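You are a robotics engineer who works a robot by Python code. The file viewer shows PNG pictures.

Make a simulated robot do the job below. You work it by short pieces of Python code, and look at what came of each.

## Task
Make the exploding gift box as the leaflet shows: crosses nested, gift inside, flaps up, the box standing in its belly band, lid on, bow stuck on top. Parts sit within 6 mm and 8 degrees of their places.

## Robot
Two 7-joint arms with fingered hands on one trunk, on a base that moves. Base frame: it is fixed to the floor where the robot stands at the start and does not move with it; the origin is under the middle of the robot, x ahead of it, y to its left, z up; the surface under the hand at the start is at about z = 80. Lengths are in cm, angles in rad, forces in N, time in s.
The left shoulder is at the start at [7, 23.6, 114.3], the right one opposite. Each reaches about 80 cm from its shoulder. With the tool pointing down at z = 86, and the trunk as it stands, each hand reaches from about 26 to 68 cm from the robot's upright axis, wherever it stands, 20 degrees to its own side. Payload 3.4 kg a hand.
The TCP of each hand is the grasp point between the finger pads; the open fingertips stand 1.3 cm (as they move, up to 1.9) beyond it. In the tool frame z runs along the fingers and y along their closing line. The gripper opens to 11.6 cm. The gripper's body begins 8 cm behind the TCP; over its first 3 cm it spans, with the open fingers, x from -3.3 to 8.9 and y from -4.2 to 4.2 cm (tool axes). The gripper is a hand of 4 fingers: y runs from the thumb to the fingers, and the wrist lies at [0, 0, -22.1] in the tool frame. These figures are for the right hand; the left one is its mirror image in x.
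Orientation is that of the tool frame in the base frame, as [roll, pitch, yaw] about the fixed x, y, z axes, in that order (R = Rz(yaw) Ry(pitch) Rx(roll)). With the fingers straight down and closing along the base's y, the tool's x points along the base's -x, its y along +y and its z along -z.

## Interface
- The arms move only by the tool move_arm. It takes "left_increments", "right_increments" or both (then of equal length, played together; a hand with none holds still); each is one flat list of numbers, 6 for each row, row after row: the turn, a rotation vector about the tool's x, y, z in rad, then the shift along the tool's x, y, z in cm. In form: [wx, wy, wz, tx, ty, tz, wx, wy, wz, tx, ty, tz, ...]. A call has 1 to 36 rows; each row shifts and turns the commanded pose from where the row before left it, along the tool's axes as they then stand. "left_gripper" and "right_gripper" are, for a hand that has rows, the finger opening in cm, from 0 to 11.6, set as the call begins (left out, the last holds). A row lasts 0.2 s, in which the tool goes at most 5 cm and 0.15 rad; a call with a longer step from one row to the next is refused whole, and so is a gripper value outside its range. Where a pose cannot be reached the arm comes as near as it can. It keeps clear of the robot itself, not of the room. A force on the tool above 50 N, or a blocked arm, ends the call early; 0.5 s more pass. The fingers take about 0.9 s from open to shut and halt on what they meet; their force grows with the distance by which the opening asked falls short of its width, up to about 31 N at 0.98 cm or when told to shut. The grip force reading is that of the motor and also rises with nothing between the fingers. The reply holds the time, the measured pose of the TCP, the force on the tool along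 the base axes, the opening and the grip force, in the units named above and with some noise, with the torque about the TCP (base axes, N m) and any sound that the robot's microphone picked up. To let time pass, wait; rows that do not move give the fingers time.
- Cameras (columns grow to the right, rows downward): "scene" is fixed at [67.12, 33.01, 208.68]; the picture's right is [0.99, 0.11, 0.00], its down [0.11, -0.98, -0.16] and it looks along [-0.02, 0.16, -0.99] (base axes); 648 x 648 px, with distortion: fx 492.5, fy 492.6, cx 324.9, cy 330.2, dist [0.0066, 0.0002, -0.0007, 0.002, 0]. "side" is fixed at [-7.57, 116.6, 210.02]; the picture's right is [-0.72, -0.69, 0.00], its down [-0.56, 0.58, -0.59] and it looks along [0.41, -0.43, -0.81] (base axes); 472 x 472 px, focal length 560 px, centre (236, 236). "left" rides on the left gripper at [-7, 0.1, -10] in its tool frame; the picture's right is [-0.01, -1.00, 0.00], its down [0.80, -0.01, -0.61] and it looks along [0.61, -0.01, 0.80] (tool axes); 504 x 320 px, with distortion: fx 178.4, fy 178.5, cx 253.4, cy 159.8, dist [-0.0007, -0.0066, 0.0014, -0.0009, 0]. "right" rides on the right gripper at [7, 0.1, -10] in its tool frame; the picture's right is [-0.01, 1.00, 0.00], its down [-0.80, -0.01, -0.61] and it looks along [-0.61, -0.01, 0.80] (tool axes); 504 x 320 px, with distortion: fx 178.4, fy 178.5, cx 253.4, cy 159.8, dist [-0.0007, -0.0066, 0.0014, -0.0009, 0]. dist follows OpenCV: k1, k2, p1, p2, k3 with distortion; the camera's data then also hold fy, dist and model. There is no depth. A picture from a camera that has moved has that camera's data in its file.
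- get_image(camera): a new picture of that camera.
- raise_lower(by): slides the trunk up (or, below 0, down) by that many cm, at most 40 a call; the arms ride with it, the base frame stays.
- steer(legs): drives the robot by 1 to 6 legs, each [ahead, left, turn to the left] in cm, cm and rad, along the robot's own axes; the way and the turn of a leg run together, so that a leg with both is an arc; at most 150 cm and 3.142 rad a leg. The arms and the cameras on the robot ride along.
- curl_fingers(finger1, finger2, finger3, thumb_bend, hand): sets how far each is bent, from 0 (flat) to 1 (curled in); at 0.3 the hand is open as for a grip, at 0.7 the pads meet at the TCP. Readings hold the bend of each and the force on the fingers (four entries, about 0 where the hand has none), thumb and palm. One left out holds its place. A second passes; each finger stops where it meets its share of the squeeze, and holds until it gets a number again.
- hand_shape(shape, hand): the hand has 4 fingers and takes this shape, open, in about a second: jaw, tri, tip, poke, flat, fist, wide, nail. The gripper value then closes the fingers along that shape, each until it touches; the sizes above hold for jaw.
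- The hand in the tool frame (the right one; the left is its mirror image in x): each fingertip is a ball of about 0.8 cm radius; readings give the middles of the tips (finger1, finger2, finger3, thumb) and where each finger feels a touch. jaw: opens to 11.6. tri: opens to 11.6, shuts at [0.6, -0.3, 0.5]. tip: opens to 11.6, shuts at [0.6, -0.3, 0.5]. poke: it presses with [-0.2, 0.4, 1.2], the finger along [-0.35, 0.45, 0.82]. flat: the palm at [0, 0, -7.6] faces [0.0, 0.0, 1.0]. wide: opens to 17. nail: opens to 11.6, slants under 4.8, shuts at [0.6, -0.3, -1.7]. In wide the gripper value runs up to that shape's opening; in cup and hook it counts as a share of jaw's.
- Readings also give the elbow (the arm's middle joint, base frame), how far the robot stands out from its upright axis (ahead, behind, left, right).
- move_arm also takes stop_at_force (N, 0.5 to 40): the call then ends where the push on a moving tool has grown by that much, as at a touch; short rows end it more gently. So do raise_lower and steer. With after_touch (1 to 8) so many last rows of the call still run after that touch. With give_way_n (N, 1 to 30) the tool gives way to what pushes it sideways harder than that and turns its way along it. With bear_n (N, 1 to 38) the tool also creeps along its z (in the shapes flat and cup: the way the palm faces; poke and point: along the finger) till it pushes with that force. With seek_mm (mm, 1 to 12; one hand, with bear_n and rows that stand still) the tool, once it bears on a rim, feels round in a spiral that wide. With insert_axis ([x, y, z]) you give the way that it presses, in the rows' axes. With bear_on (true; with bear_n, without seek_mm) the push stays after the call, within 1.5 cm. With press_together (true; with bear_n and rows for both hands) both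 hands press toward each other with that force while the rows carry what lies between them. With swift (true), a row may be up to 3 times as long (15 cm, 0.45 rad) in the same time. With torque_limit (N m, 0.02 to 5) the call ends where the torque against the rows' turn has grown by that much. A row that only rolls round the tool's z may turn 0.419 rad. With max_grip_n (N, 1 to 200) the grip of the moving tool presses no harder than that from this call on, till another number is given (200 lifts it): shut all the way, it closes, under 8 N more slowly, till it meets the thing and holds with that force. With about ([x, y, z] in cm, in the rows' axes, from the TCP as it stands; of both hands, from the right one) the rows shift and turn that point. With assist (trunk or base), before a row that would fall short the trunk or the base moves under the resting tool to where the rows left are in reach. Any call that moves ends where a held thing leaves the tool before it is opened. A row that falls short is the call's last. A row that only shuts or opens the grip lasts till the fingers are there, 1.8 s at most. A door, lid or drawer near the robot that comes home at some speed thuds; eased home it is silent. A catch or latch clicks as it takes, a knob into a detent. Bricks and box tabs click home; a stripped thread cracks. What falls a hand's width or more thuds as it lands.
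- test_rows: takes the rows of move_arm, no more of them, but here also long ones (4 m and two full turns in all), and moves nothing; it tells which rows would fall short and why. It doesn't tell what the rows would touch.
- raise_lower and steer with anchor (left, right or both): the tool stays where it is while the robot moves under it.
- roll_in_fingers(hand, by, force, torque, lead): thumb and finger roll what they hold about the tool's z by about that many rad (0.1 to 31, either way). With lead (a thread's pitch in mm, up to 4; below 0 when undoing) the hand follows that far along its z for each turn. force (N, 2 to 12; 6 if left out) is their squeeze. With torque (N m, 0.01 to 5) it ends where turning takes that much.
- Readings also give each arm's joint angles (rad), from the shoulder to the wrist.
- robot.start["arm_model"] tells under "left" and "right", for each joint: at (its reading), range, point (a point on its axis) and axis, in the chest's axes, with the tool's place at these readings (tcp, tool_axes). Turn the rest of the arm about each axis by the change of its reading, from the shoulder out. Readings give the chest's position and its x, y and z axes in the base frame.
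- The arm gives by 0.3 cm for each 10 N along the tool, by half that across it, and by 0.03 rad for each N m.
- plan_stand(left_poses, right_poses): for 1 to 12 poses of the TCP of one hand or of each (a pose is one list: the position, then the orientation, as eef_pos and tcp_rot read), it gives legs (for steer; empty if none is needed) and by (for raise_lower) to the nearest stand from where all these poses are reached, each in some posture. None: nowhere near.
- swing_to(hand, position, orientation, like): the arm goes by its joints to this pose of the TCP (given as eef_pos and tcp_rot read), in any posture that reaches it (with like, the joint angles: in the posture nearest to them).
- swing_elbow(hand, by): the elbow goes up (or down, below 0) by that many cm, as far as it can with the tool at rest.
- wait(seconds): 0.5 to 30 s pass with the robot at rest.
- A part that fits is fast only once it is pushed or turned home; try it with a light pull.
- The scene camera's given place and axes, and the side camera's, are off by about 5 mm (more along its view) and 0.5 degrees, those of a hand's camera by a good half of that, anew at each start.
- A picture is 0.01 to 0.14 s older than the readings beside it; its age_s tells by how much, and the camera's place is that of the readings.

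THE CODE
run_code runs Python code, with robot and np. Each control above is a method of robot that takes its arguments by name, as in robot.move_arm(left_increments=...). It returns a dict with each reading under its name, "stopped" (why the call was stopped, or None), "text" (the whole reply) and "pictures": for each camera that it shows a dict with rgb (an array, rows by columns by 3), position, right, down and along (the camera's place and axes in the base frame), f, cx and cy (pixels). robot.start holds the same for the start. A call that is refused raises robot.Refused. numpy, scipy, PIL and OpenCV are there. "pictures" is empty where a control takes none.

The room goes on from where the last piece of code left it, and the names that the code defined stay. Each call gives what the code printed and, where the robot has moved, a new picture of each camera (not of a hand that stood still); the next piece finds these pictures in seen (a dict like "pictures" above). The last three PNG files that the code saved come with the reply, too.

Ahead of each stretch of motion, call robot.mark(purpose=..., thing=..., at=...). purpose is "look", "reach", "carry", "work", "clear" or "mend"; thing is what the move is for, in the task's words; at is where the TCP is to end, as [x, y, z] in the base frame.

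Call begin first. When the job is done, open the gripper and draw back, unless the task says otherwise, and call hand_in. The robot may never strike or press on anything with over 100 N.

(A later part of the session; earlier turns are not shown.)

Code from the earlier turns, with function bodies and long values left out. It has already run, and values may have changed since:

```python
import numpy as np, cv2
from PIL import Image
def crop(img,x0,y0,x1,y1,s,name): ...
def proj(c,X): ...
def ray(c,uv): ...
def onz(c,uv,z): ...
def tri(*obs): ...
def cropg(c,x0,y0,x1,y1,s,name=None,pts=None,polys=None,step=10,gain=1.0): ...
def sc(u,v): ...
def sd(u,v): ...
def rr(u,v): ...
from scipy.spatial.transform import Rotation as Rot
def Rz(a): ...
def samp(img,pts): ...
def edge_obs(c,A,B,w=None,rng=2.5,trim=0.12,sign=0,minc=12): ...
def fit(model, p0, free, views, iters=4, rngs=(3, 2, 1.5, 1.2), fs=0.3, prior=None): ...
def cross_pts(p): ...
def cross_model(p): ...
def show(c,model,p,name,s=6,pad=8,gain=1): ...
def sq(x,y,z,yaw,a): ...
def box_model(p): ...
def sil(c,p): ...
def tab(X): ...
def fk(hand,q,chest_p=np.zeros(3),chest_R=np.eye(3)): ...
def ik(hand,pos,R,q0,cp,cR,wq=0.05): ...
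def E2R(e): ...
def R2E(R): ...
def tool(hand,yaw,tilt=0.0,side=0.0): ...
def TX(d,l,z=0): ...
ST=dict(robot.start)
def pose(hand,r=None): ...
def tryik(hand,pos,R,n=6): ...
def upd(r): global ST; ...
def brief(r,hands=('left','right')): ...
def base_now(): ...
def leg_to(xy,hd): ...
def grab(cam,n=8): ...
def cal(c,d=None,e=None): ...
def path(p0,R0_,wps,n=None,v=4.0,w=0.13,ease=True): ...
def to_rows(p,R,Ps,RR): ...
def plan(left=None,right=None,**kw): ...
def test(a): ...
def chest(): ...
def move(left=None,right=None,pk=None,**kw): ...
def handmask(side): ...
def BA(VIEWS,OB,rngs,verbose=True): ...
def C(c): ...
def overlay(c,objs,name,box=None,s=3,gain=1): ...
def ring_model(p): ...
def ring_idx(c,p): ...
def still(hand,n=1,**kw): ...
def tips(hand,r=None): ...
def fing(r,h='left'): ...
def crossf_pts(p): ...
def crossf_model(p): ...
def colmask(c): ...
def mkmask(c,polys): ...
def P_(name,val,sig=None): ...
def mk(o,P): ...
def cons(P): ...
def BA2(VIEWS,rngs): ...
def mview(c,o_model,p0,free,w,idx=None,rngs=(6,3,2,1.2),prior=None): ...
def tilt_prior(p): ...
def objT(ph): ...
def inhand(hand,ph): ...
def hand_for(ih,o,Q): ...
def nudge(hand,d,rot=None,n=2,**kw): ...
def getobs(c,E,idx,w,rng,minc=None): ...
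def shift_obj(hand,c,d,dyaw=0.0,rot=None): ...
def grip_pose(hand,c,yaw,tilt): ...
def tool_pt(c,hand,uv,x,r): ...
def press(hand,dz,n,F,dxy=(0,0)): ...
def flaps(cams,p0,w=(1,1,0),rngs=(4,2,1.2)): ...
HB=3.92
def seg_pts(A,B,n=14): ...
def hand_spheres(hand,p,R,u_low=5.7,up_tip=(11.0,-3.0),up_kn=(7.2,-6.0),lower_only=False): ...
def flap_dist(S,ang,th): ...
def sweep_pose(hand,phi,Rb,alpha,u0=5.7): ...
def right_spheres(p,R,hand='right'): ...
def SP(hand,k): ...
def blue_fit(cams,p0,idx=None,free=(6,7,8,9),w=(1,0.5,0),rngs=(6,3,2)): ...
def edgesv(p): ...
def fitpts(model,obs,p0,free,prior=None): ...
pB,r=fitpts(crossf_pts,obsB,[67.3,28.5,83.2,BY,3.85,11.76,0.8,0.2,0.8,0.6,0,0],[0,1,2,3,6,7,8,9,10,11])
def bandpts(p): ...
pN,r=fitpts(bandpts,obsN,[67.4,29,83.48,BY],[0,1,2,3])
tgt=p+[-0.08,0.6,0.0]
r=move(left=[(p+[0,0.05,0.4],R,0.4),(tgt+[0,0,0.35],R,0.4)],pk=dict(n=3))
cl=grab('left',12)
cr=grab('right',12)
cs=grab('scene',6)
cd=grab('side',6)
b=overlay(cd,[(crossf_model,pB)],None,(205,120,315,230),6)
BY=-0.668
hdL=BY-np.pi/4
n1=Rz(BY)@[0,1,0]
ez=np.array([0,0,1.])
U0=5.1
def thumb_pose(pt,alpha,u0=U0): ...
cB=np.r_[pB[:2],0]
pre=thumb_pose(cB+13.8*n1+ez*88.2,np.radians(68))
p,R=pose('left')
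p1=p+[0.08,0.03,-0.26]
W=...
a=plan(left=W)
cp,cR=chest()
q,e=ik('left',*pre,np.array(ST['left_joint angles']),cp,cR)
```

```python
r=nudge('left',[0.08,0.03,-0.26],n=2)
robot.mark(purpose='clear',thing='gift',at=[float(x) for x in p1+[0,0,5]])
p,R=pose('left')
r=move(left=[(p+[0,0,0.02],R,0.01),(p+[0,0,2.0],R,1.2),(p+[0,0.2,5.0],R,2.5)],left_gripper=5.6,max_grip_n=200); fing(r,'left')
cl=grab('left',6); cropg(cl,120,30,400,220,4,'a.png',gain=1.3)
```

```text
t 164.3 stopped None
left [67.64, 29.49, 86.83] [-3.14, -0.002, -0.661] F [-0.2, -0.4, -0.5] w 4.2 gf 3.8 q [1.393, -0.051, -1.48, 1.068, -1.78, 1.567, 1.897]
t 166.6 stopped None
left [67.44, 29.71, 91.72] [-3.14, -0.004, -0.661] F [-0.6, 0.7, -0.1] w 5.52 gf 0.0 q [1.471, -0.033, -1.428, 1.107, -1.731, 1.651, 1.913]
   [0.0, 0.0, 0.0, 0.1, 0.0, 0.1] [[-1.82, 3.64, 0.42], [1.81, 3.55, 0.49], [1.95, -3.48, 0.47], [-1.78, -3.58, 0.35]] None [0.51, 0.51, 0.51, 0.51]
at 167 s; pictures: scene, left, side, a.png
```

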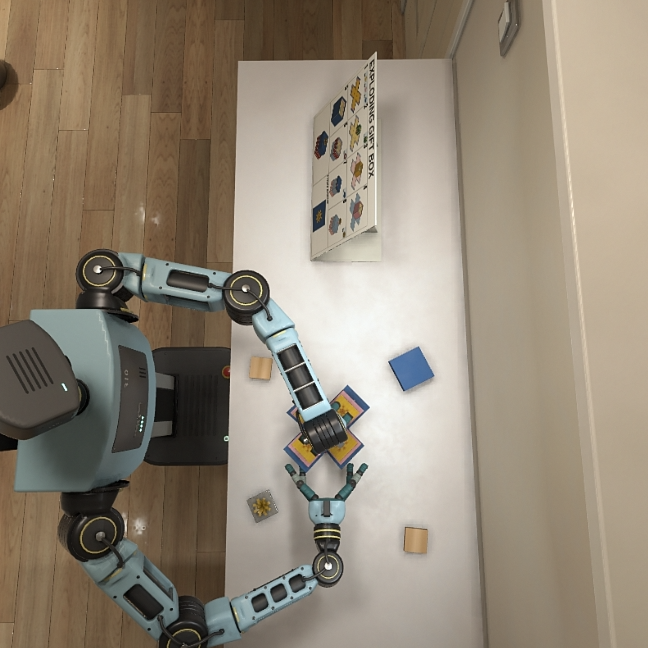

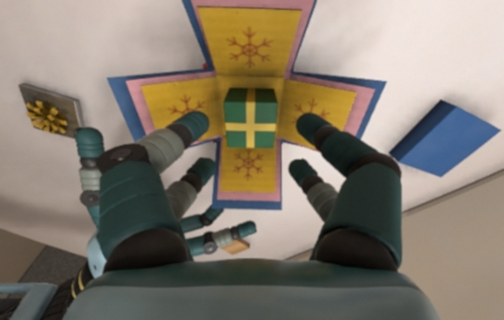

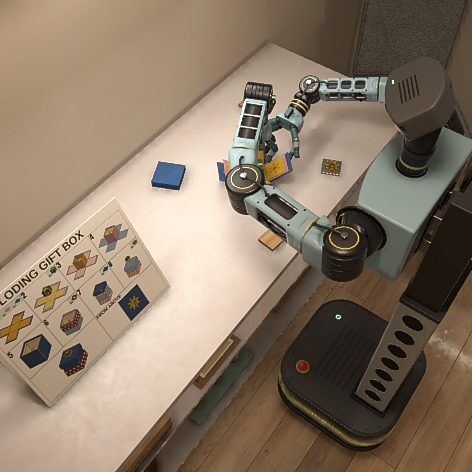

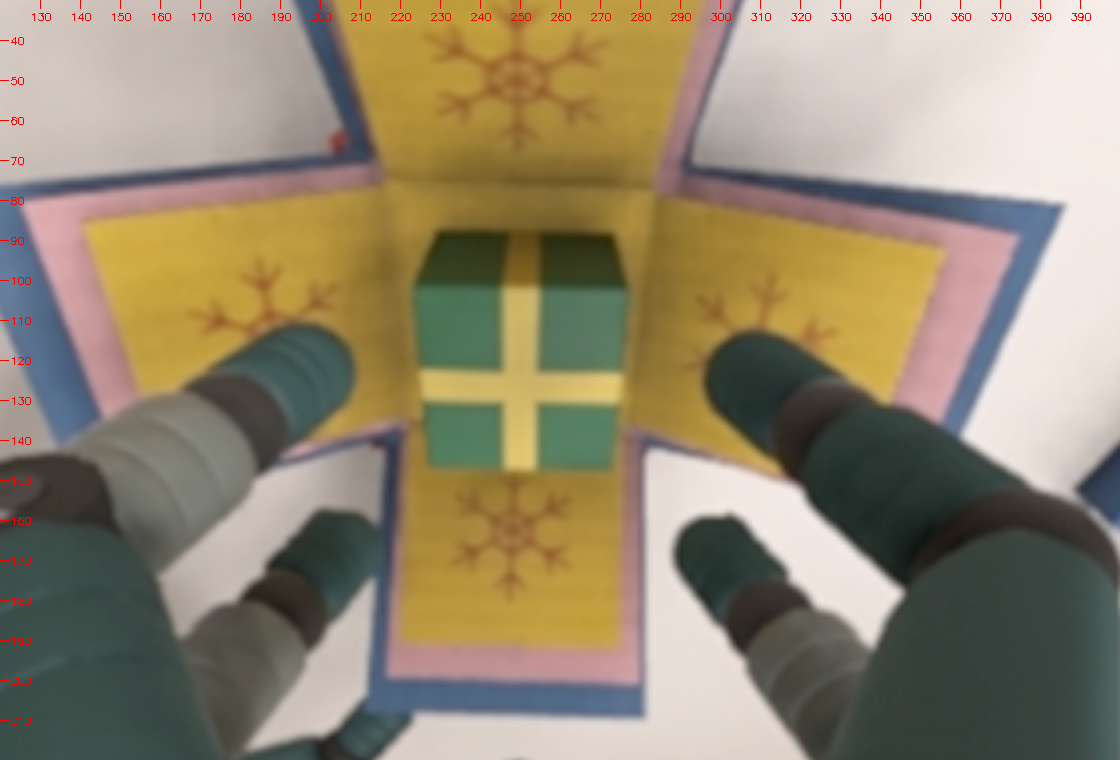

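```python
p,R=pose('left')
W=[(p+[0.1,1.5,2.5],tool('left',BY-0.08,0.06),3),(np.array([68.7,36.5,96.]),tool('left',(BY+hdL)/2-0.05,0.6)),(pre[0]+[0,0.8,3.0],tool('left',hdL,1.1)),pre+(2,)]
robot.mark(purpose='mend',thing='far-left blue flap',at=[float(x) for x in pre[0]])
r=move(left=W,left_gripper=8.6); fing(r,'left')
r=upd(robot.curl_fingers(finger1=0.40,finger2=0.05,finger3=0.05,thumb_bend=0.40,hand='left')); fing(r,'left')
cl=grab('left',8); cropg(cl,0,0,504,320,2.5,'a.png',gain=1.3,step=20)
```

```text
t 169.9 stopped None
left [71.08, 39.04, 90.33] [3.138, -1.184, -1.447] F [0.2, 0.1, -1.0] w 8.57 gf 0.0 q [0.862, 0.539, -0.902, 1.26, -1.086, 1.117, 0.232]
   [0.1, 0.0, 0.1, 0.1, 0.1, 0.0] [[-1.94, 5.08, 0.45], [1.93, 5.09, 0.5], [1.87, -5.12, 0.48], [-1.77, -5.08, 0.52]] None [0.41, 0.41, 0.41, 0.4]
   [0.0, 0.0, 0.0, 0.0, 0.1, 0.1] [[-1.94, 5.08, 0.45], [1.88, 8.18, -0.37], [1.79, -8.13, -0.38], [-1.77, -5.08, 0.52]] None [0.4, 0.13, 0.13, 0.4]
at 171 s; pictures: scene, left, side, a.png
```

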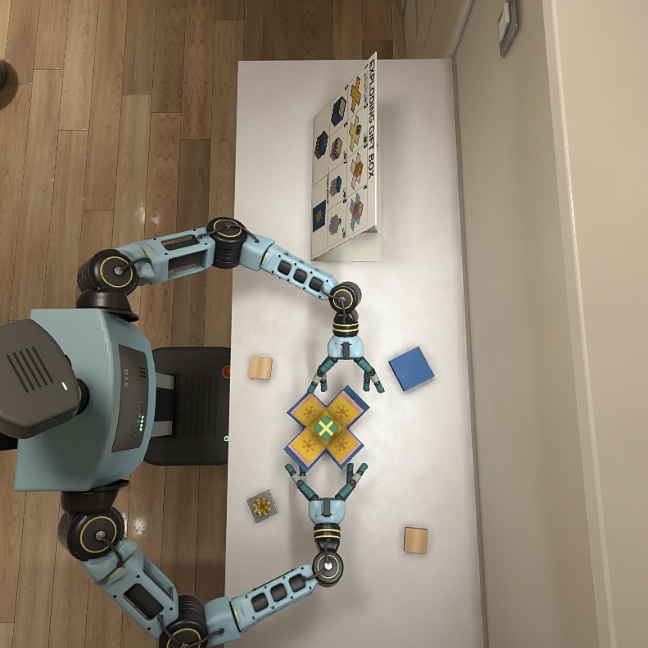

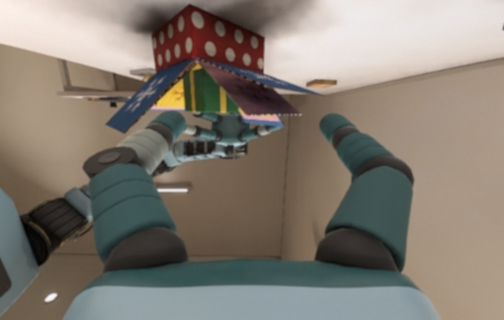

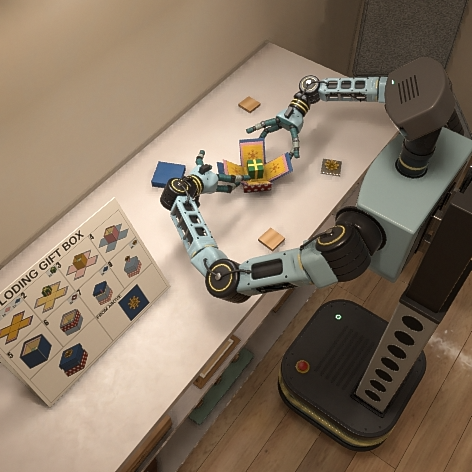

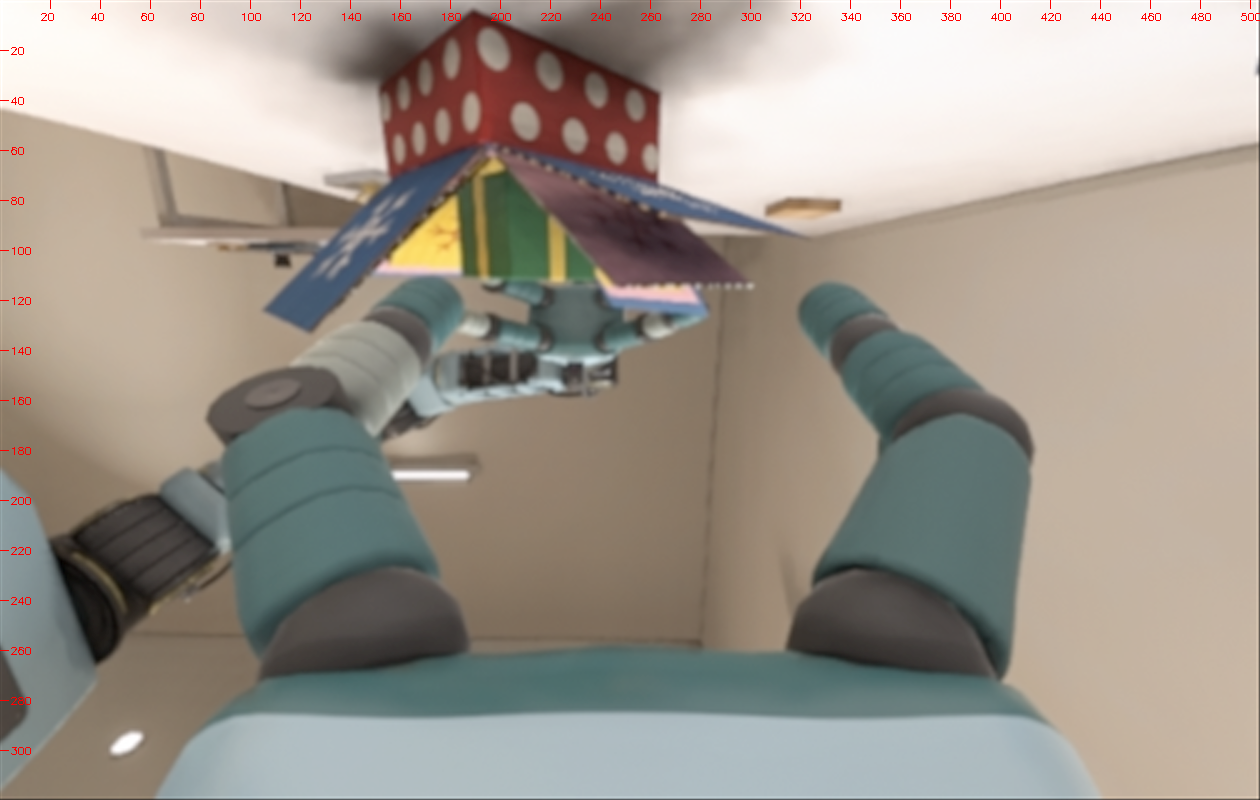

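```python
cl=grab('left',16); cr=grab('right',12); cs=grab('scene',10); cd=grab('side',10)
Ls,Ld,Ll,Lr=C(cs),C(cd),C(cl),C(cr)
pp=pB.copy(); pp[7]=np.radians(21)
overlay(cl,[(crossf_model,pp),(box_model,[*pN,4.2,3.39])],'a.png',(95,0,335,140),6,gain=1.5)
cropg(cl,170,40,280,95,12,'b.png',gain=1.8,step=5)
a=overlay(cs,[(crossf_model,pp)],None,(275,370,385,480),6); b=overlay(cd,[(crossf_model,pp),(box_model,[*pN,4.2,3.39])],None,(205,120,315,230),6)
Image.fromarray(np.hstack([a,b])).save('c.png')
```

```text
at 171 s; pictures: a.png, b.png, c.png
```

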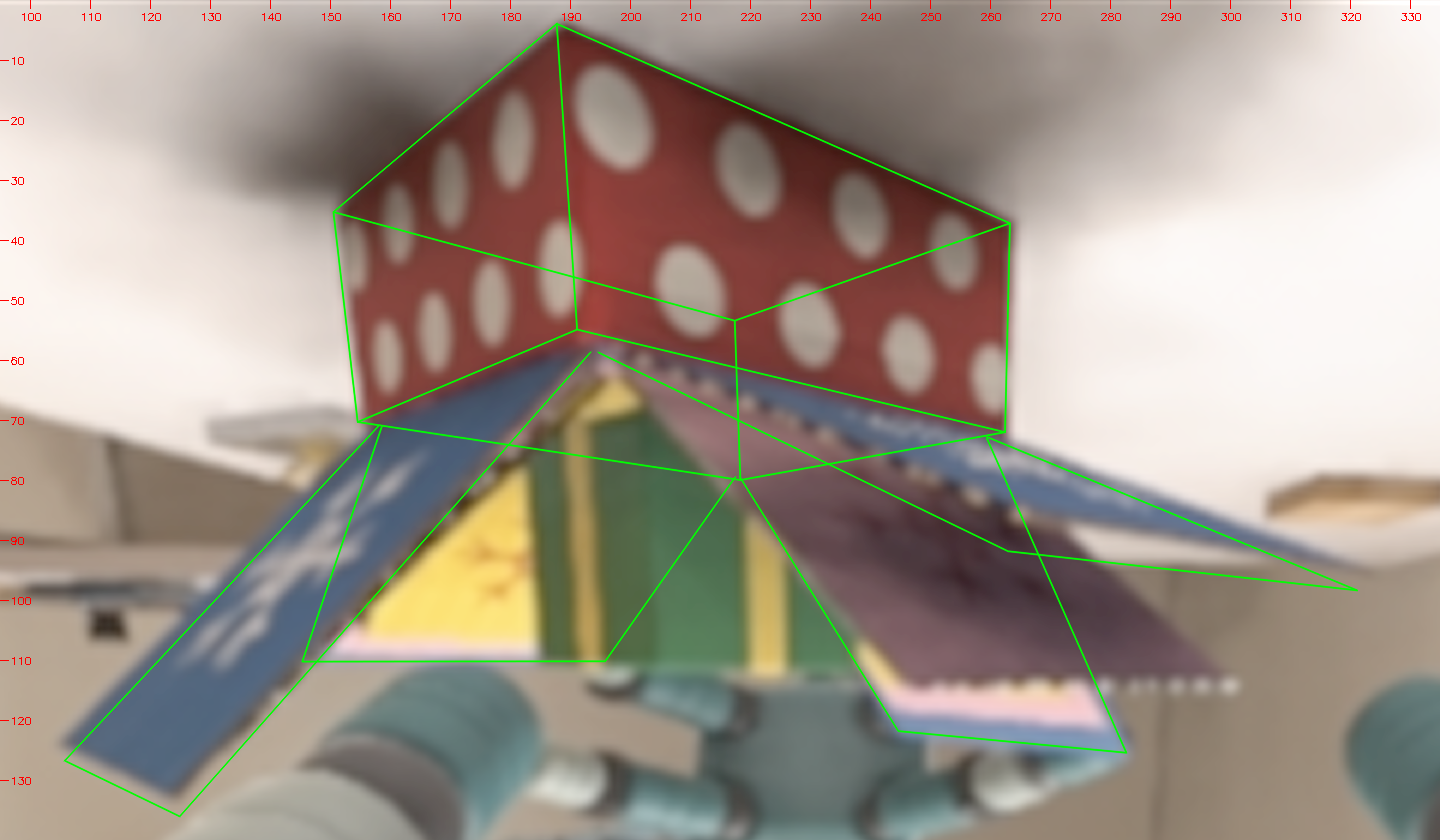

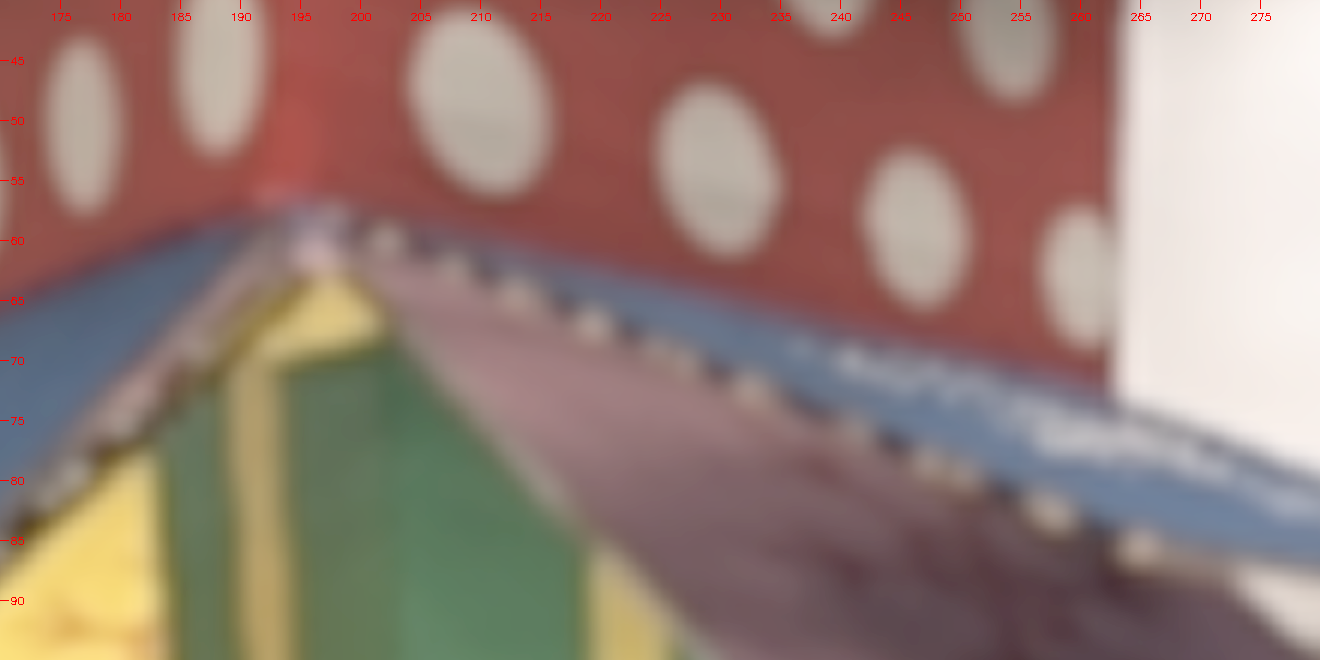

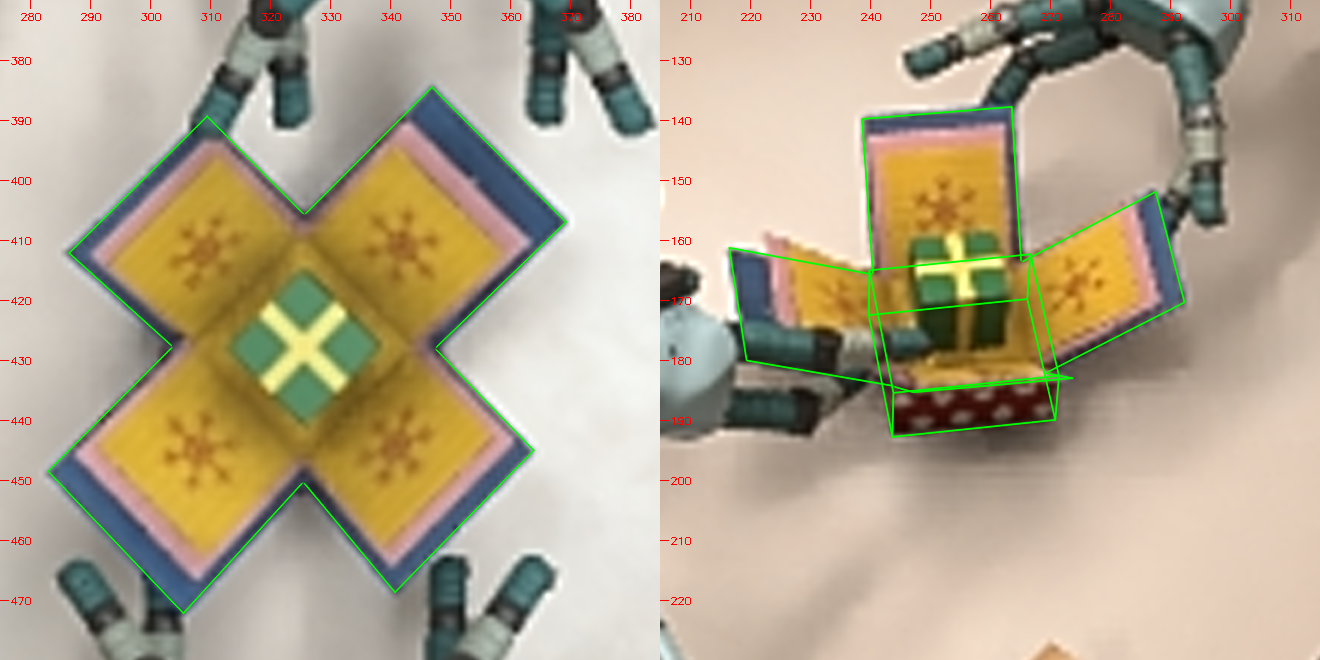

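```python
obsB=[(Ll,(2,1),(123.5,132.7)),(Ll,(2,2),(105.3,124)),(Ll,(1,2),(264,86)),(Ll,(1,1),(323.5,95.3)),(Ll,(0,2),(283.3,125.8)),
 (Lr,(0,1),(199.5,183)),(Lr,(0,2),(158.7,163.7)),(Lr,(3,2),(336.5,157.2)),(Lr,(1,1),(174.8,124.5)),
 (Ls,(1,2),(347,384.3)),(Ls,(1,1),(369.3,406.7)),(Ls,(0,2),(363.8,445.2)),(Ls,(0,1),(341,468.7)),(Ls,(3,1),(283.3,448.6)),(Ls,(3,2),(305.7,472)),(Ls,(2,2),(286.2,412.3))]
pB,r=fitpts(crossf_pts,obsB,pp,[0,1,2,3,6,7,8,9,10,11]); print(np.round(pB,3),np.degrees(pB[6:10]),r)
tipmid=crossf_pts(pB)[1,1:3].mean(0); print('flap tip',tipmid, tips('left'))
ref_r,ref_s=cr,cs
def thumb_pose(pt,alpha,dh=0.0):
    R=tool('left',hdL+dh,alpha); return np.array(pt)-R@np.array(ST['left_fingertips'][3]),R
cpt=tipmid+0.8*(n1*np.cos(0.25)+ez*np.sin(0.25))
A=thumb_pose(cpt+0.7*n1+0.15*ez,np.radians(68),-0.15); B=thumb_pose(cpt-0.1*n1,np.radians(68),-0.15)
robot.mark(purpose='mend',thing='blue cross, to centre it on the band',at=[float(x) for x in B[0]])
r=move(left=[A+(1.0,),B+(0.25,)]); fing(r,'left'); print('thumb',tips('left')[3],'past contact',(cpt-tips('left')[3])@n1)
def shift_meas(a,b,box):
    x0,y0,x1,y1=box; A=cv2.cvtColor(a['f32'],cv2.COLOR_RGB2GRAY)[y0:y1,x0:x1]; B=cv2.cvtColor(b['f32'],cv2.COLOR_RGB2GRAY)
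    M=np.float32([[1,0,x0],[0,1,y0]])
    cc,M=cv2.findTransformECC(A,B,M,cv2.MOTION_TRANSLATION,(3,100,1e-5),None,1); return np.round([M[0,2]-x0,M[1,2]-y0,cc],2)
cr=grab('right',12); cs=grab('scene',10)
print('band px',shift_meas(ref_r,cr,(200,50,305,90)),'cross px',shift_meas(ref_r,cr,(175,110,225,160)),'scene cross',shift_meas(ref_s,cs,(295,405,355,455)))
print('per 0.1cm -n1: band',np.diff(proj(Lr,[[68,25,82],np.array([68,25,82])-0.1*n1]),axis=0),'flap',np.diff(proj(Lr,[[73,25,86],np.array([73,25,86])-0.1*n1]),axis=0),'scene',np.diff(proj(Ls,[[67,29,85],np.array([67,29,85])-0.1*n1]),axis=0))
```

```text
[67.612 29.15  83.491 -0.674  3.85  11.76   0.879  0.339  0.793  0.572  0.002 -0.008] [50.39  19.451 45.444 32.801] [ 0.1 -0.1 -0.4  0.7  0.4 -0.3 -1.3  0.5 -0.9  0.7 -0.4 -0.  -0.4  0.1 -0.6 -0.5  0.2 -0.7  0.2  0.2  0.2  0.3 -0.  -0.3 -0.3 -0.1 -0.3  0.1 -0.2  0.4  0.2
 -0.2]
flap tip [74.65  37.983 86.183] [[66.008 38.745 88.367]
 [63.017 37.686 92.215]
 [79.2   39.719 92.126]
 [76.108 39.856 88.492]]
t 173.2 stopped None
left [70.22, 38.56, 88.01] [3.135, -1.185, -1.599] F [0.8, -0.7, -0.4] w 8.72 gf 0.0 q [0.906, 0.435, -0.923, 1.054, -1.056, 1.295, 0.065]
   [0.0, 0.0, 0.0, 0.1, 0.0, 0.1] [[-1.94, 5.08, 0.45], [1.82, 8.83, -0.75], [1.81, -8.78, -0.89], [-1.77, -5.08, 0.52]] None [0.4, 0.05, 0.05, 0.4]
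thumb [75.299 38.57  86.162] past contact -0.08790879121029953
band px [-0.04  0.    1.  ] cross px [-0.01 -0.08  0.98] scene cross [-0.01  0.02  1.  ]
per 0.1cm -n1: band [[ 0.86  -0.213]] flap [[0.571 0.026]] scene [[-0.287  0.293]]
at 173 s; pictures: scene, left, side
```

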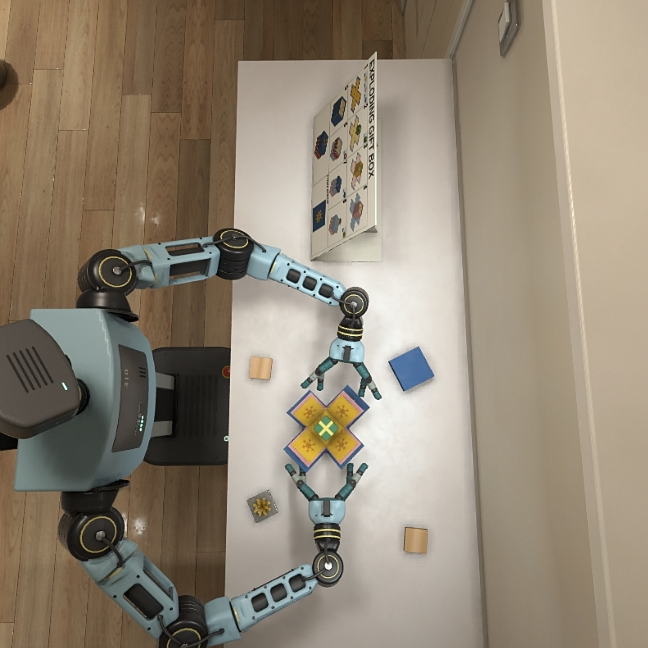

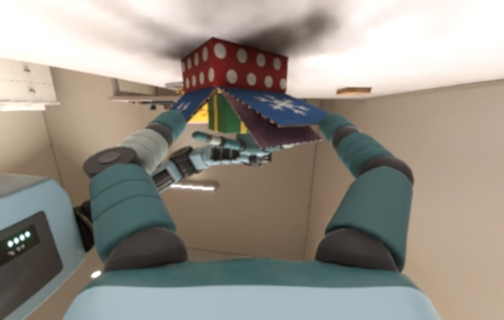

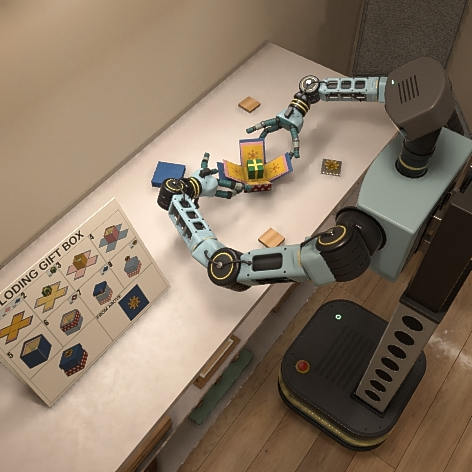

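```python
cl=grab('left',16); ref_l=cl; a0=cropg(cl,170,60,345,150,7,gain=1.8)
d=-0.33*n1+0.12*ez
r=nudge('left',d,n=3); fing(r,'left'); print('thumb',tips('left')[3],'past contact',(cpt-tips('left')[3])@n1)
cr=grab('right',12); cs=grab('scene',10); cl=grab('left',16)
print('band px',shift_meas(ref_r,cr,(200,50,305,90)),'cross px',shift_meas(ref_r,cr,(175,110,225,160)),'scene cross',shift_meas(ref_s,cs,(295,405,355,455)))
a1=cropg(cl,170,60,345,150,7,gain=1.8); Image.fromarray(np.vstack([a0,a1])).save('a.png')
```

```text
t 174.1 stopped None
left [69.84, 38.36, 88.27] [3.14, -1.184, -1.602] F [-0.4, -0.2, 0.3] w 8.78 gf 0.2 q [0.897, 0.447, -0.925, 1.087, -1.058, 1.281, 0.08]
   [0.0, 0.1, 0.0, 0.0, 0.3, 0.1] [[-1.94, 5.08, 0.45], [1.82, 8.83, -0.75], [1.81, -8.78, -0.89], [-1.77, -5.08, 0.52]] None [0.4, 0.05, 0.05, 0.4]
thumb [74.922 38.38  86.432] past contact 0.29444048048108173
band px [ 1.75 -0.47  0.99] cross px [1.36 0.12 0.98] scene cross [-0.66  0.64  0.98]
at 174 s; pictures: scene, left, side, a.png
```

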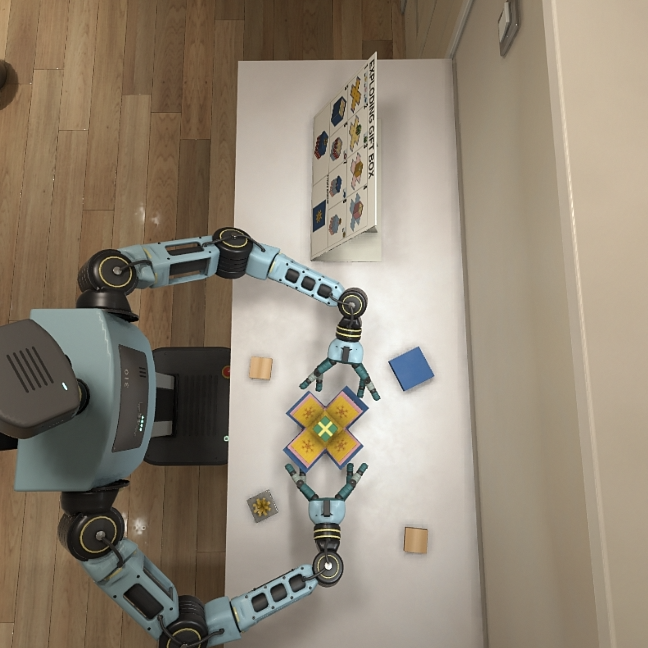

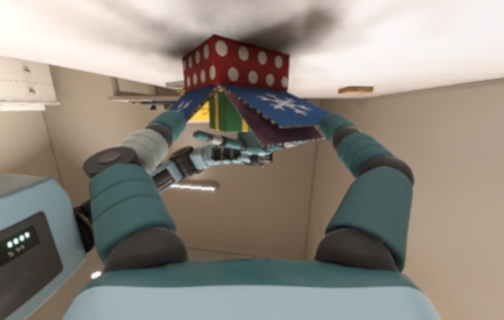

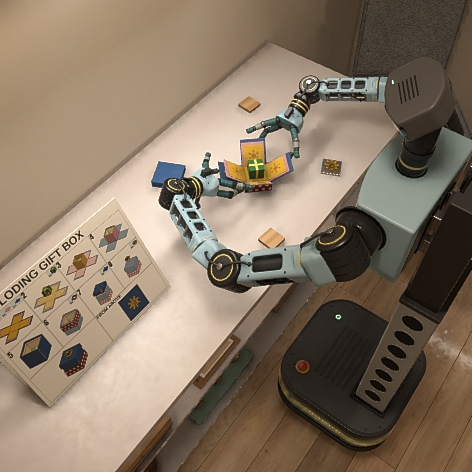

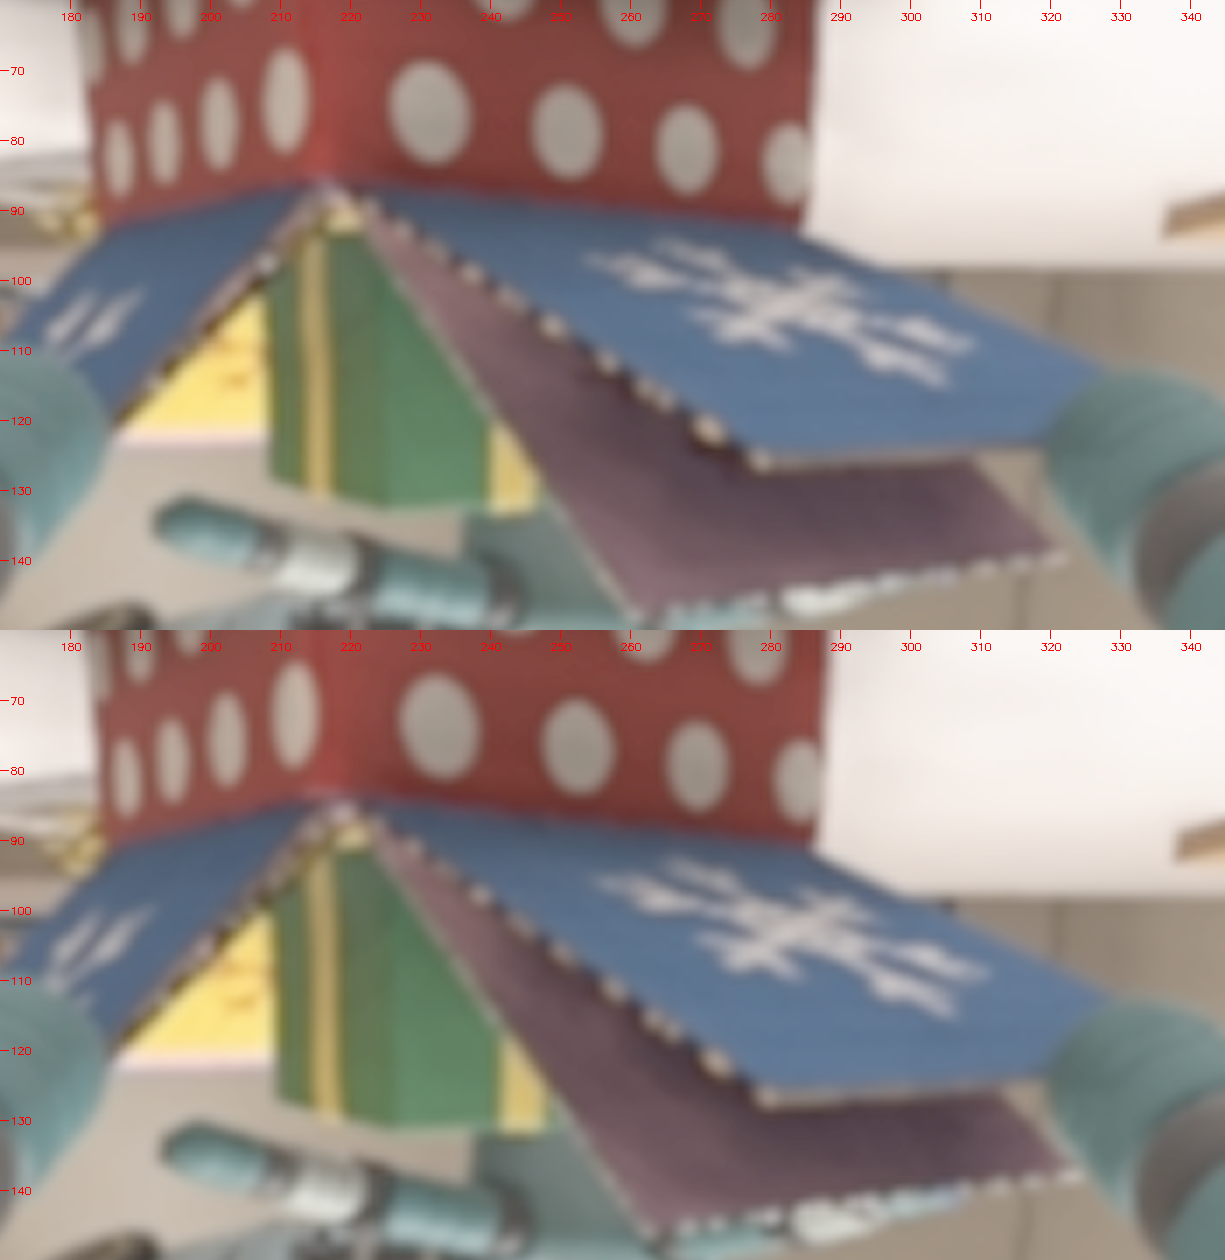

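```python
BC=pB[:2]-0.23*n1[:2]; ZH=83.5; BY=-0.671; hdL=BY-np.pi/4; hdR=BY+3*np.pi/4
n0=Rz(BY)@[1,0,0]; n1=Rz(BY)@[0,1,0]
TIPL=np.array([-1.86,0,0.48]); TIPR=np.array([1.86,0,0.45]); U0=5.08; ALPHA=np.radians(69)
def Rof(th): return np.interp(th,[20,33,45,62,75,88],[6.6,6.5,6.3,5.95,5.65,5.35])
def FP(hand,th,dz=0.0,Rr=None,c=None,alpha=None):
    t=np.radians(th); Rr=Rof(th) if Rr is None else Rr; c=BC if c is None else c
    a=HB+Rr*np.cos(t)+0.85*np.sin(t); z=ZH+dz+Rr*np.sin(t)-0.85*np.cos(t)
    hd=hdL if hand=='left' else hdR; R=tool(hand,hd,ALPHA if alpha is None else alpha)
    m=np.r_[c,z]-Rz(hd)@[np.sqrt(2)*a-U0,0,0]
    return m-R@(TIPL if hand=='left' else TIPR),R
def spheres(hand,p,R): return hand_spheres(hand,p,R,u_low=U0,up_tip=(8.85,-0.8),up_kn=(6.6,-5.3))
for th in (33,45,62,75,90):
    for hand,ks in (('left',(1,2)),('right',(3,0))):
        p,R=FP(hand,th); S=spheres(hand,p,R)
        print(th,hand,np.round(p,2),[np.round(flap_dist(S,BY+k*np.pi/2,np.radians(th)),2) for k in ks],'other',round(min(flap_dist(S[1:],BY+ks[0]*np.pi/2,np.radians(th))[0],flap_dist(S[1:],BY+ks[1]*np.pi/2,np.radians(th))[0]),2),'low',round((S[:,2]-S[:,3]).min(),1))
print(pose('right')[0],pose('left')[0])
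th0=tips('left')[3]
P1=thumb_pose(th0+0.55*n1-0.2*ez,np.radians(68),-0.15); P2=thumb_pose(th0+0.3*n1-0.5*n0-1.3*ez,np.radians(68),-0.12)
P3=thumb_pose(np.r_[BC,84.75]+10.7*n1-1.7*n0,np.radians(68.5),-0.06); P4=FP('left',31)
rows=path(*pose('left'),[P1+(0.6,),P2+(1,),P3+(1.2,),P4+(0.9,)])
p,R=pose('left')
for w in rows:
    p=p+R@w[3:]; R=R@Rot.from_rotvec(w[:3]).as_matrix(); S=spheres('left',p,R)
    print(np.round(p,2),np.round(flap_dist(S,BY+np.pi/2,np.radians(21)),2),np.round(flap_dist(S,BY+np.pi/2,np.radians(36))[0],2),np.round(flap_dist(S,BY+np.pi,np.radians(45.5)),2),round((S[:,2]-S[:,3]).min(),1))
```

```text
33 left [66.49 37.52 88.24] [array([-0.04, 33.  ,  6.47,  2.65]), array([-0.04,  0.  ,  6.47, -2.65])] other -0.04 low 83.0
33 right [68.45 20.44 88.23] [array([-0.05,  0.  ,  6.45,  2.63]), array([-0.05, 33.  ,  6.45, -2.63])] other -0.05 low 83.0
45 left [66.63 36.32 89.26] [array([-0.05, 33.  ,  6.27,  1.79]), array([-0.05,  0.  ,  6.27, -1.79])] other -0.05 low 84.1
45 right [68.31 21.65 89.25] [array([-0.06,  0.  ,  6.24,  1.77]), array([-0.06, 33.  ,  6.24, -1.77])] other -0.06 low 84.1
62 left [66.87 34.19 90.26] [array([-0.06, 33.  ,  5.91,  0.28]), array([-0.06,  0.  ,  5.91, -0.28])] other -0.06 low 85.1
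62 right [68.07 23.77 90.25] [array([-0.07,  0.  ,  5.89,  0.26]), array([-0.07, 33.  ,  5.89, -0.26])] other -0.07 low 85.1
75 left [67.07 32.42 90.65] [array([-0.07, 33.  ,  5.61, -0.98]), array([-0.07,  0.  ,  5.61,  0.98])] other -0.07 low 85.4
75 right [67.86 25.55 90.64] [array([-0.09,  0.  ,  5.59, -1.  ]), array([-0.09, 33.  ,  5.59,  1.  ])] other -0.09 low 85.4
90 left [67.3  30.41 90.76] [array([-0.08, 33.  ,  5.31, -2.42]), array([-0.08,  0.  ,  5.31,  2.42])] other -0.08 low 85.6
90 right [67.63 27.56 90.75] [array([-0.1 ,  0.  ,  5.29, -2.44]), array([-0.1 , 33.  ,  5.29,  2.44])] other -0.1 low 85.6
[68.56 20.64 87.49] [69.84 38.36 88.27]
[70.08 38.65 88.22] [ 0.26 33.    8.93  0.04] 1.91 [ 1.11 21.    9.87 -3.96] 83.3
[70.11 38.81 87.79] [ 0.5  33.    8.94  0.14] 2.32 [ 0.94 21.    9.59 -4.05] 82.8
[69.6  38.77 86.95] [ 0.78 33.    8.39  0.59] 2.81 [ 1.02 21.    9.17 -3.54] 82.0
[68.59 38.34 86.68] [ 0.61 34.    7.83  1.41] 2.52 [ 1.41 21.    9.23 -2.37] 81.6
[67.62 37.94 86.6 ] [ 0.34 37.    8.02  2.62] 1.88 [ 1.75 21.    9.4  -1.26] 81.5
[66.99 37.77 86.98] [-0.2  37.    7.73  3.13] 1.54 [ 1.96 21.    9.85 -0.57] 81.8
[66.6  37.69 87.63] [-0.89 37.    7.72  3.48] 0.88 [ 1.79  0.    5.73 -2.89] 82.5
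[66.47 37.67 88.04] [-0.68 33.    6.55  2.76] 0.52 [ 1.55  0.    6.06 -2.76] 82.8
at 174 s; pictures: none, as the robot has not moved
```

```python
robot.mark(purpose='reach',thing='flaps of the crosses',at=[float(x) for x in P4[0]])
r=upd(robot.curl_fingers(finger1=0.40,thumb_bend=0.40,hand='right')); fing(r,'right')
r=move(left=[P1+(0.6,),P2+(1,),P3+(1.2,),P4+(0.9,)],right=[FP('right',29)]); fing(r,'left'); fing(r,'right')
print(P4[0],FP('right',29)[0])
cr=grab('right',8); cs=grab('scene',8); cl=grab('left',8)
print('scene cross',shift_meas(ref_s,cs,(310,412,342,443)))
o1=cropg(cl,100,0,400,180,4,step=20,gain=1.5); o2=cropg(cr,100,0,400,200,4,step=20,gain=1.5)
Image.fromarray(np.vstack([o1,o2])).save('c.png')
```

```text
[0.1, 0.0, 0.1, 0.0, 0.0, 0.1] [[1.86, 5.24, 0.44], [-1.88, 8.85, -0.77], [-1.87, -8.84, -0.75], [1.75, -5.13, 0.36]] None [0.4, 0.05, 0.05, 0.4]
t 176.9 stopped None
left [66.38, 37.62, 87.95] [-3.137, -1.206, -1.463] F [-0.7, 0.5, 0.4] w 8.78 gf 0.0 q [0.721, 0.627, -0.904, 1.47, -1.089, 1.012, 0.234]
right [68.53, 20.24, 88.03] [3.137, 1.193, -1.462] F [0.5, -0.2, 0.3] w 8.85 gf 0.0 q [0.862, 0.967, -1.121, 1.391, -0.67, 1.143, -0.075]
   [0.0, 0.0, 0.1, 0.0, 0.1, 0.0] [[-1.94, 5.08, 0.45], [1.82, 8.83, -0.75], [1.81, -8.78, -0.89], [-1.77, -5.08, 0.52]] None [0.4, 0.05, 0.05, 0.4]
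   [0.1, 0.0, 0.1, 0.1, 0.0, 0.1] [[1.86, 5.24, 0.44], [-1.88, 8.85, -0.77], [-1.87, -8.84, -0.75], [1.75, -5.13, 0.36]] None [0.4, 0.05, 0.05, 0.4]
[66.469 37.675 88.036] [68.483 20.15  87.82 ]
scene cross [-0.69  0.62  0.98]
at 177 s; pictures: scene, right, left, side, c.png
```

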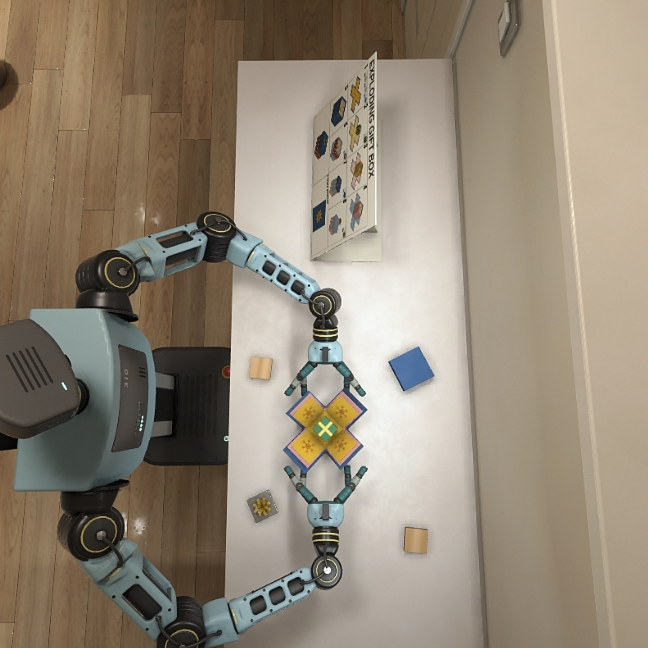

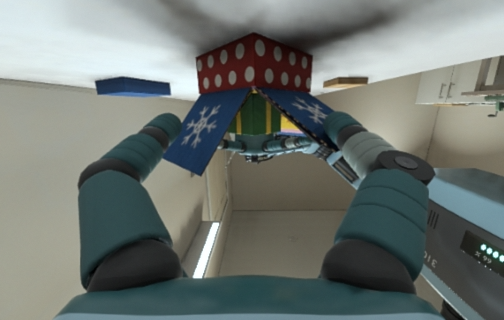

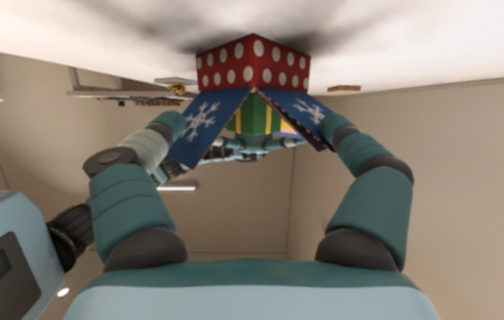

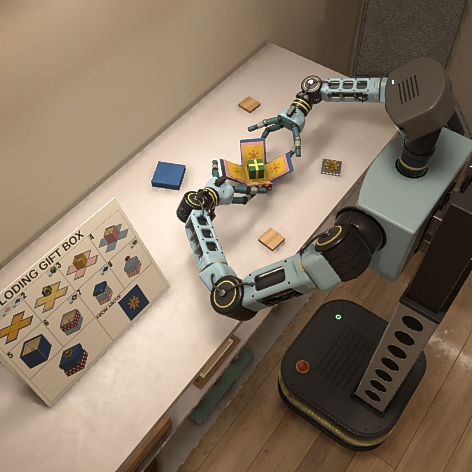

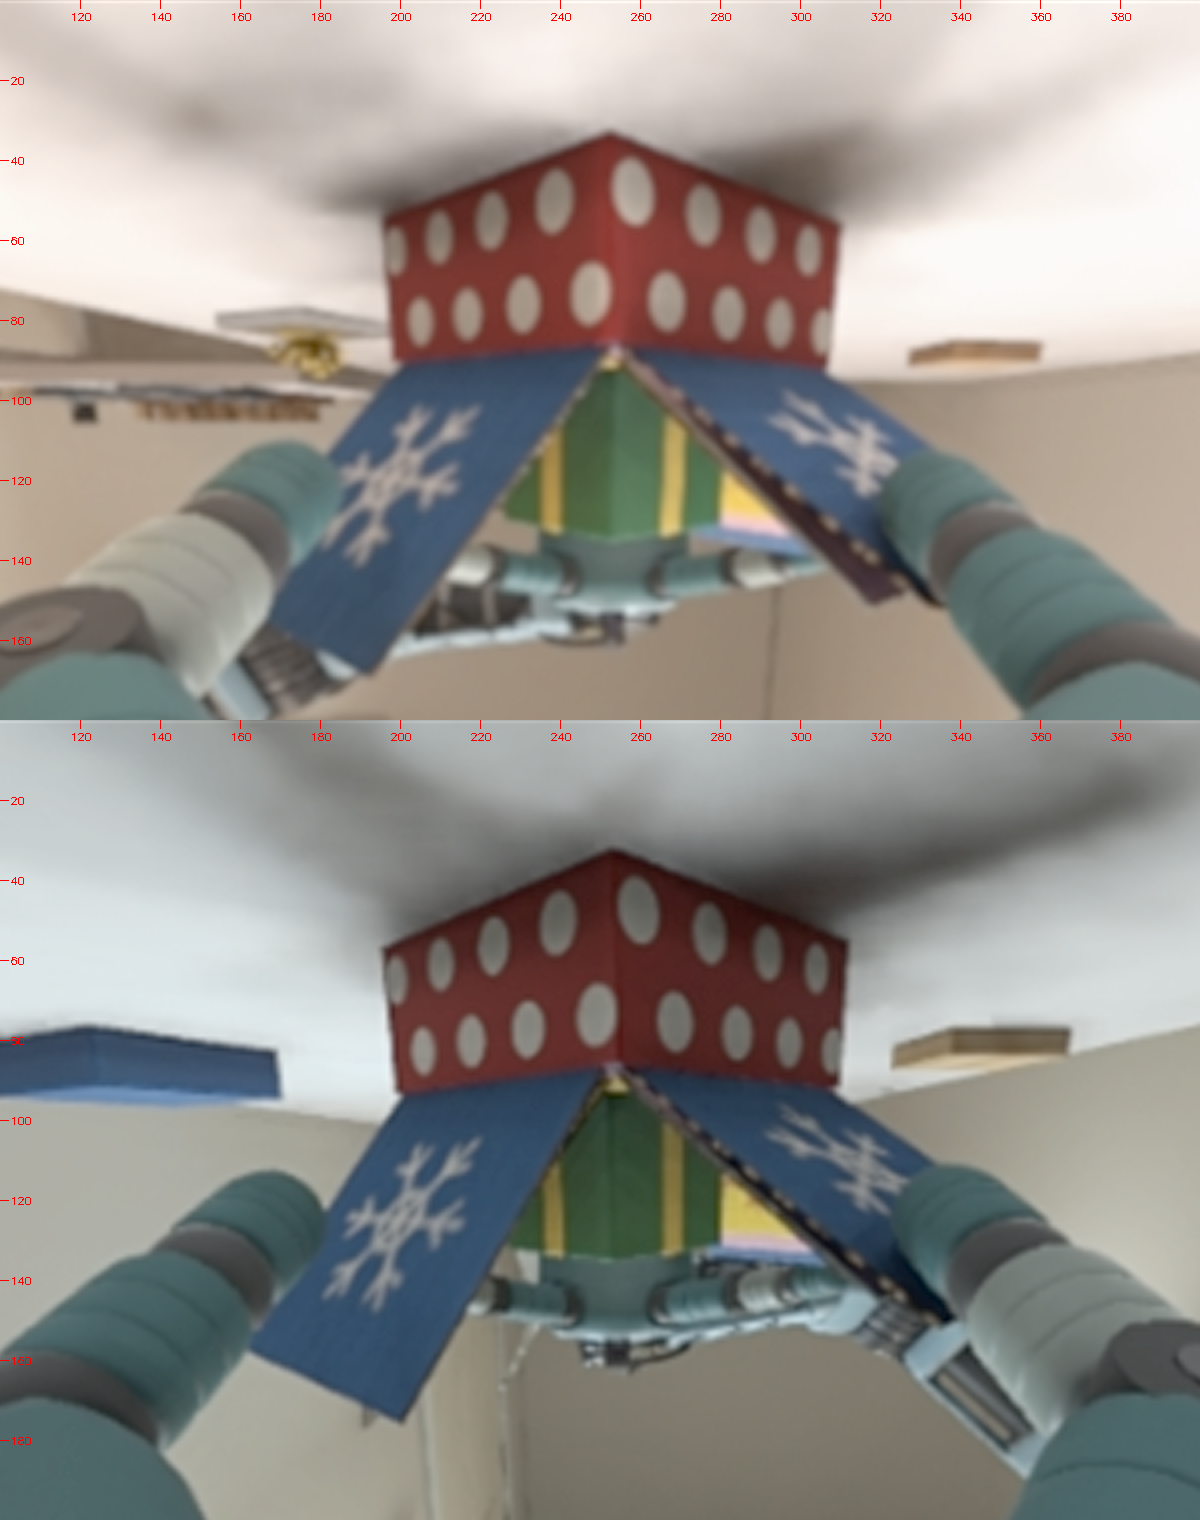

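```python
def both(keys,v=0.9,n=None,**kw):
    L=[FP('left',*k)+(v,) for k in keys]; Rr=[FP('right',*k)+(v,) for k in keys]
    return L,Rr
L,Rr=both([(45,),(62,),(75,),(90,),(90,-3.3)]); test(plan(L,Rr))
L,Rr=both([(38,),(45,),(54,0.05),(62,0.15),(62.5,0.5)],v=0.6)
robot.mark(purpose='work',thing='flaps of the crosses',at=[float(x) for x in L[-1][0]])
r=move(left=L,right=Rr); fing(r,'left'); fing(r,'right'); print(L[-1][0],Rr[-1][0])
cr=grab('right',8); cs=grab('scene',8); cl=grab('left',8)
o1=cropg(cl,130,0,380,180,5,step=20,gain=1.5); o2=cropg(cr,130,0,380,180,5,step=20,gain=1.5)
Image.fromarray(np.vstack([o1,o2])).save('c.png'); cropg(cs,280,385,370,475,9,'a.png')
```

```text
14 rows: every row is in reach
left fingertips at the last pose, as now bent (base frame): [[62.3, 30.0, 85.6], [58.6, 29.4, 89.6], [76.1, 31.5, 89.6], [72.4, 31.1, 85.7]]
right fingertips at the last pose, as now bent (base frame): [[62.5, 26.7, 85.4], [58.8, 26.5, 89.4], [76.3, 28.5, 89.5], [72.8, 27.9, 85.6]]
t 179.3 stopped None
left [66.94, 34.0, 90.93] [-3.141, -1.207, -1.452] F [-0.2, 1.0, 0.6] w 8.6 gf 0.5 q [0.789, 0.581, -0.944, 1.518, -1.147, 0.955, 0.368]
right [67.96, 23.81, 90.9] [-3.132, 1.209, -1.447] F [-0.2, 0.0, 0.1] w 8.74 gf 0.7 q [0.897, 0.956, -1.121, 1.503, -0.696, 1.059, 0.03]
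   [0.3, 0.0, 0.0, 0.0, 0.4, 0.1] [[-1.94, 5.18, 0.59], [1.82, 8.83, -0.75], [1.81, -8.78, -0.89], [-1.65, -4.88, 0.42]] [None, None, None, [-1.25, -4.45, 0.59]] [0.4, 0.05, 0.05, 0.43]
   [0.3, 0.0, 0.0, 0.1, 0.0, 0.0] [[1.87, 5.12, 0.37], [-1.88, 8.85, -0.77], [-1.87, -8.84, -0.75], [1.75, -5.13, 0.36]] [[1.36, 4.42, 0.6], None, None, None] [0.41, 0.05, 0.05, 0.4]
[66.877 34.125 90.783] [68.059 23.842 90.773]
at 180 s; pictures: scene, right, left, side, c.png, a.png
```

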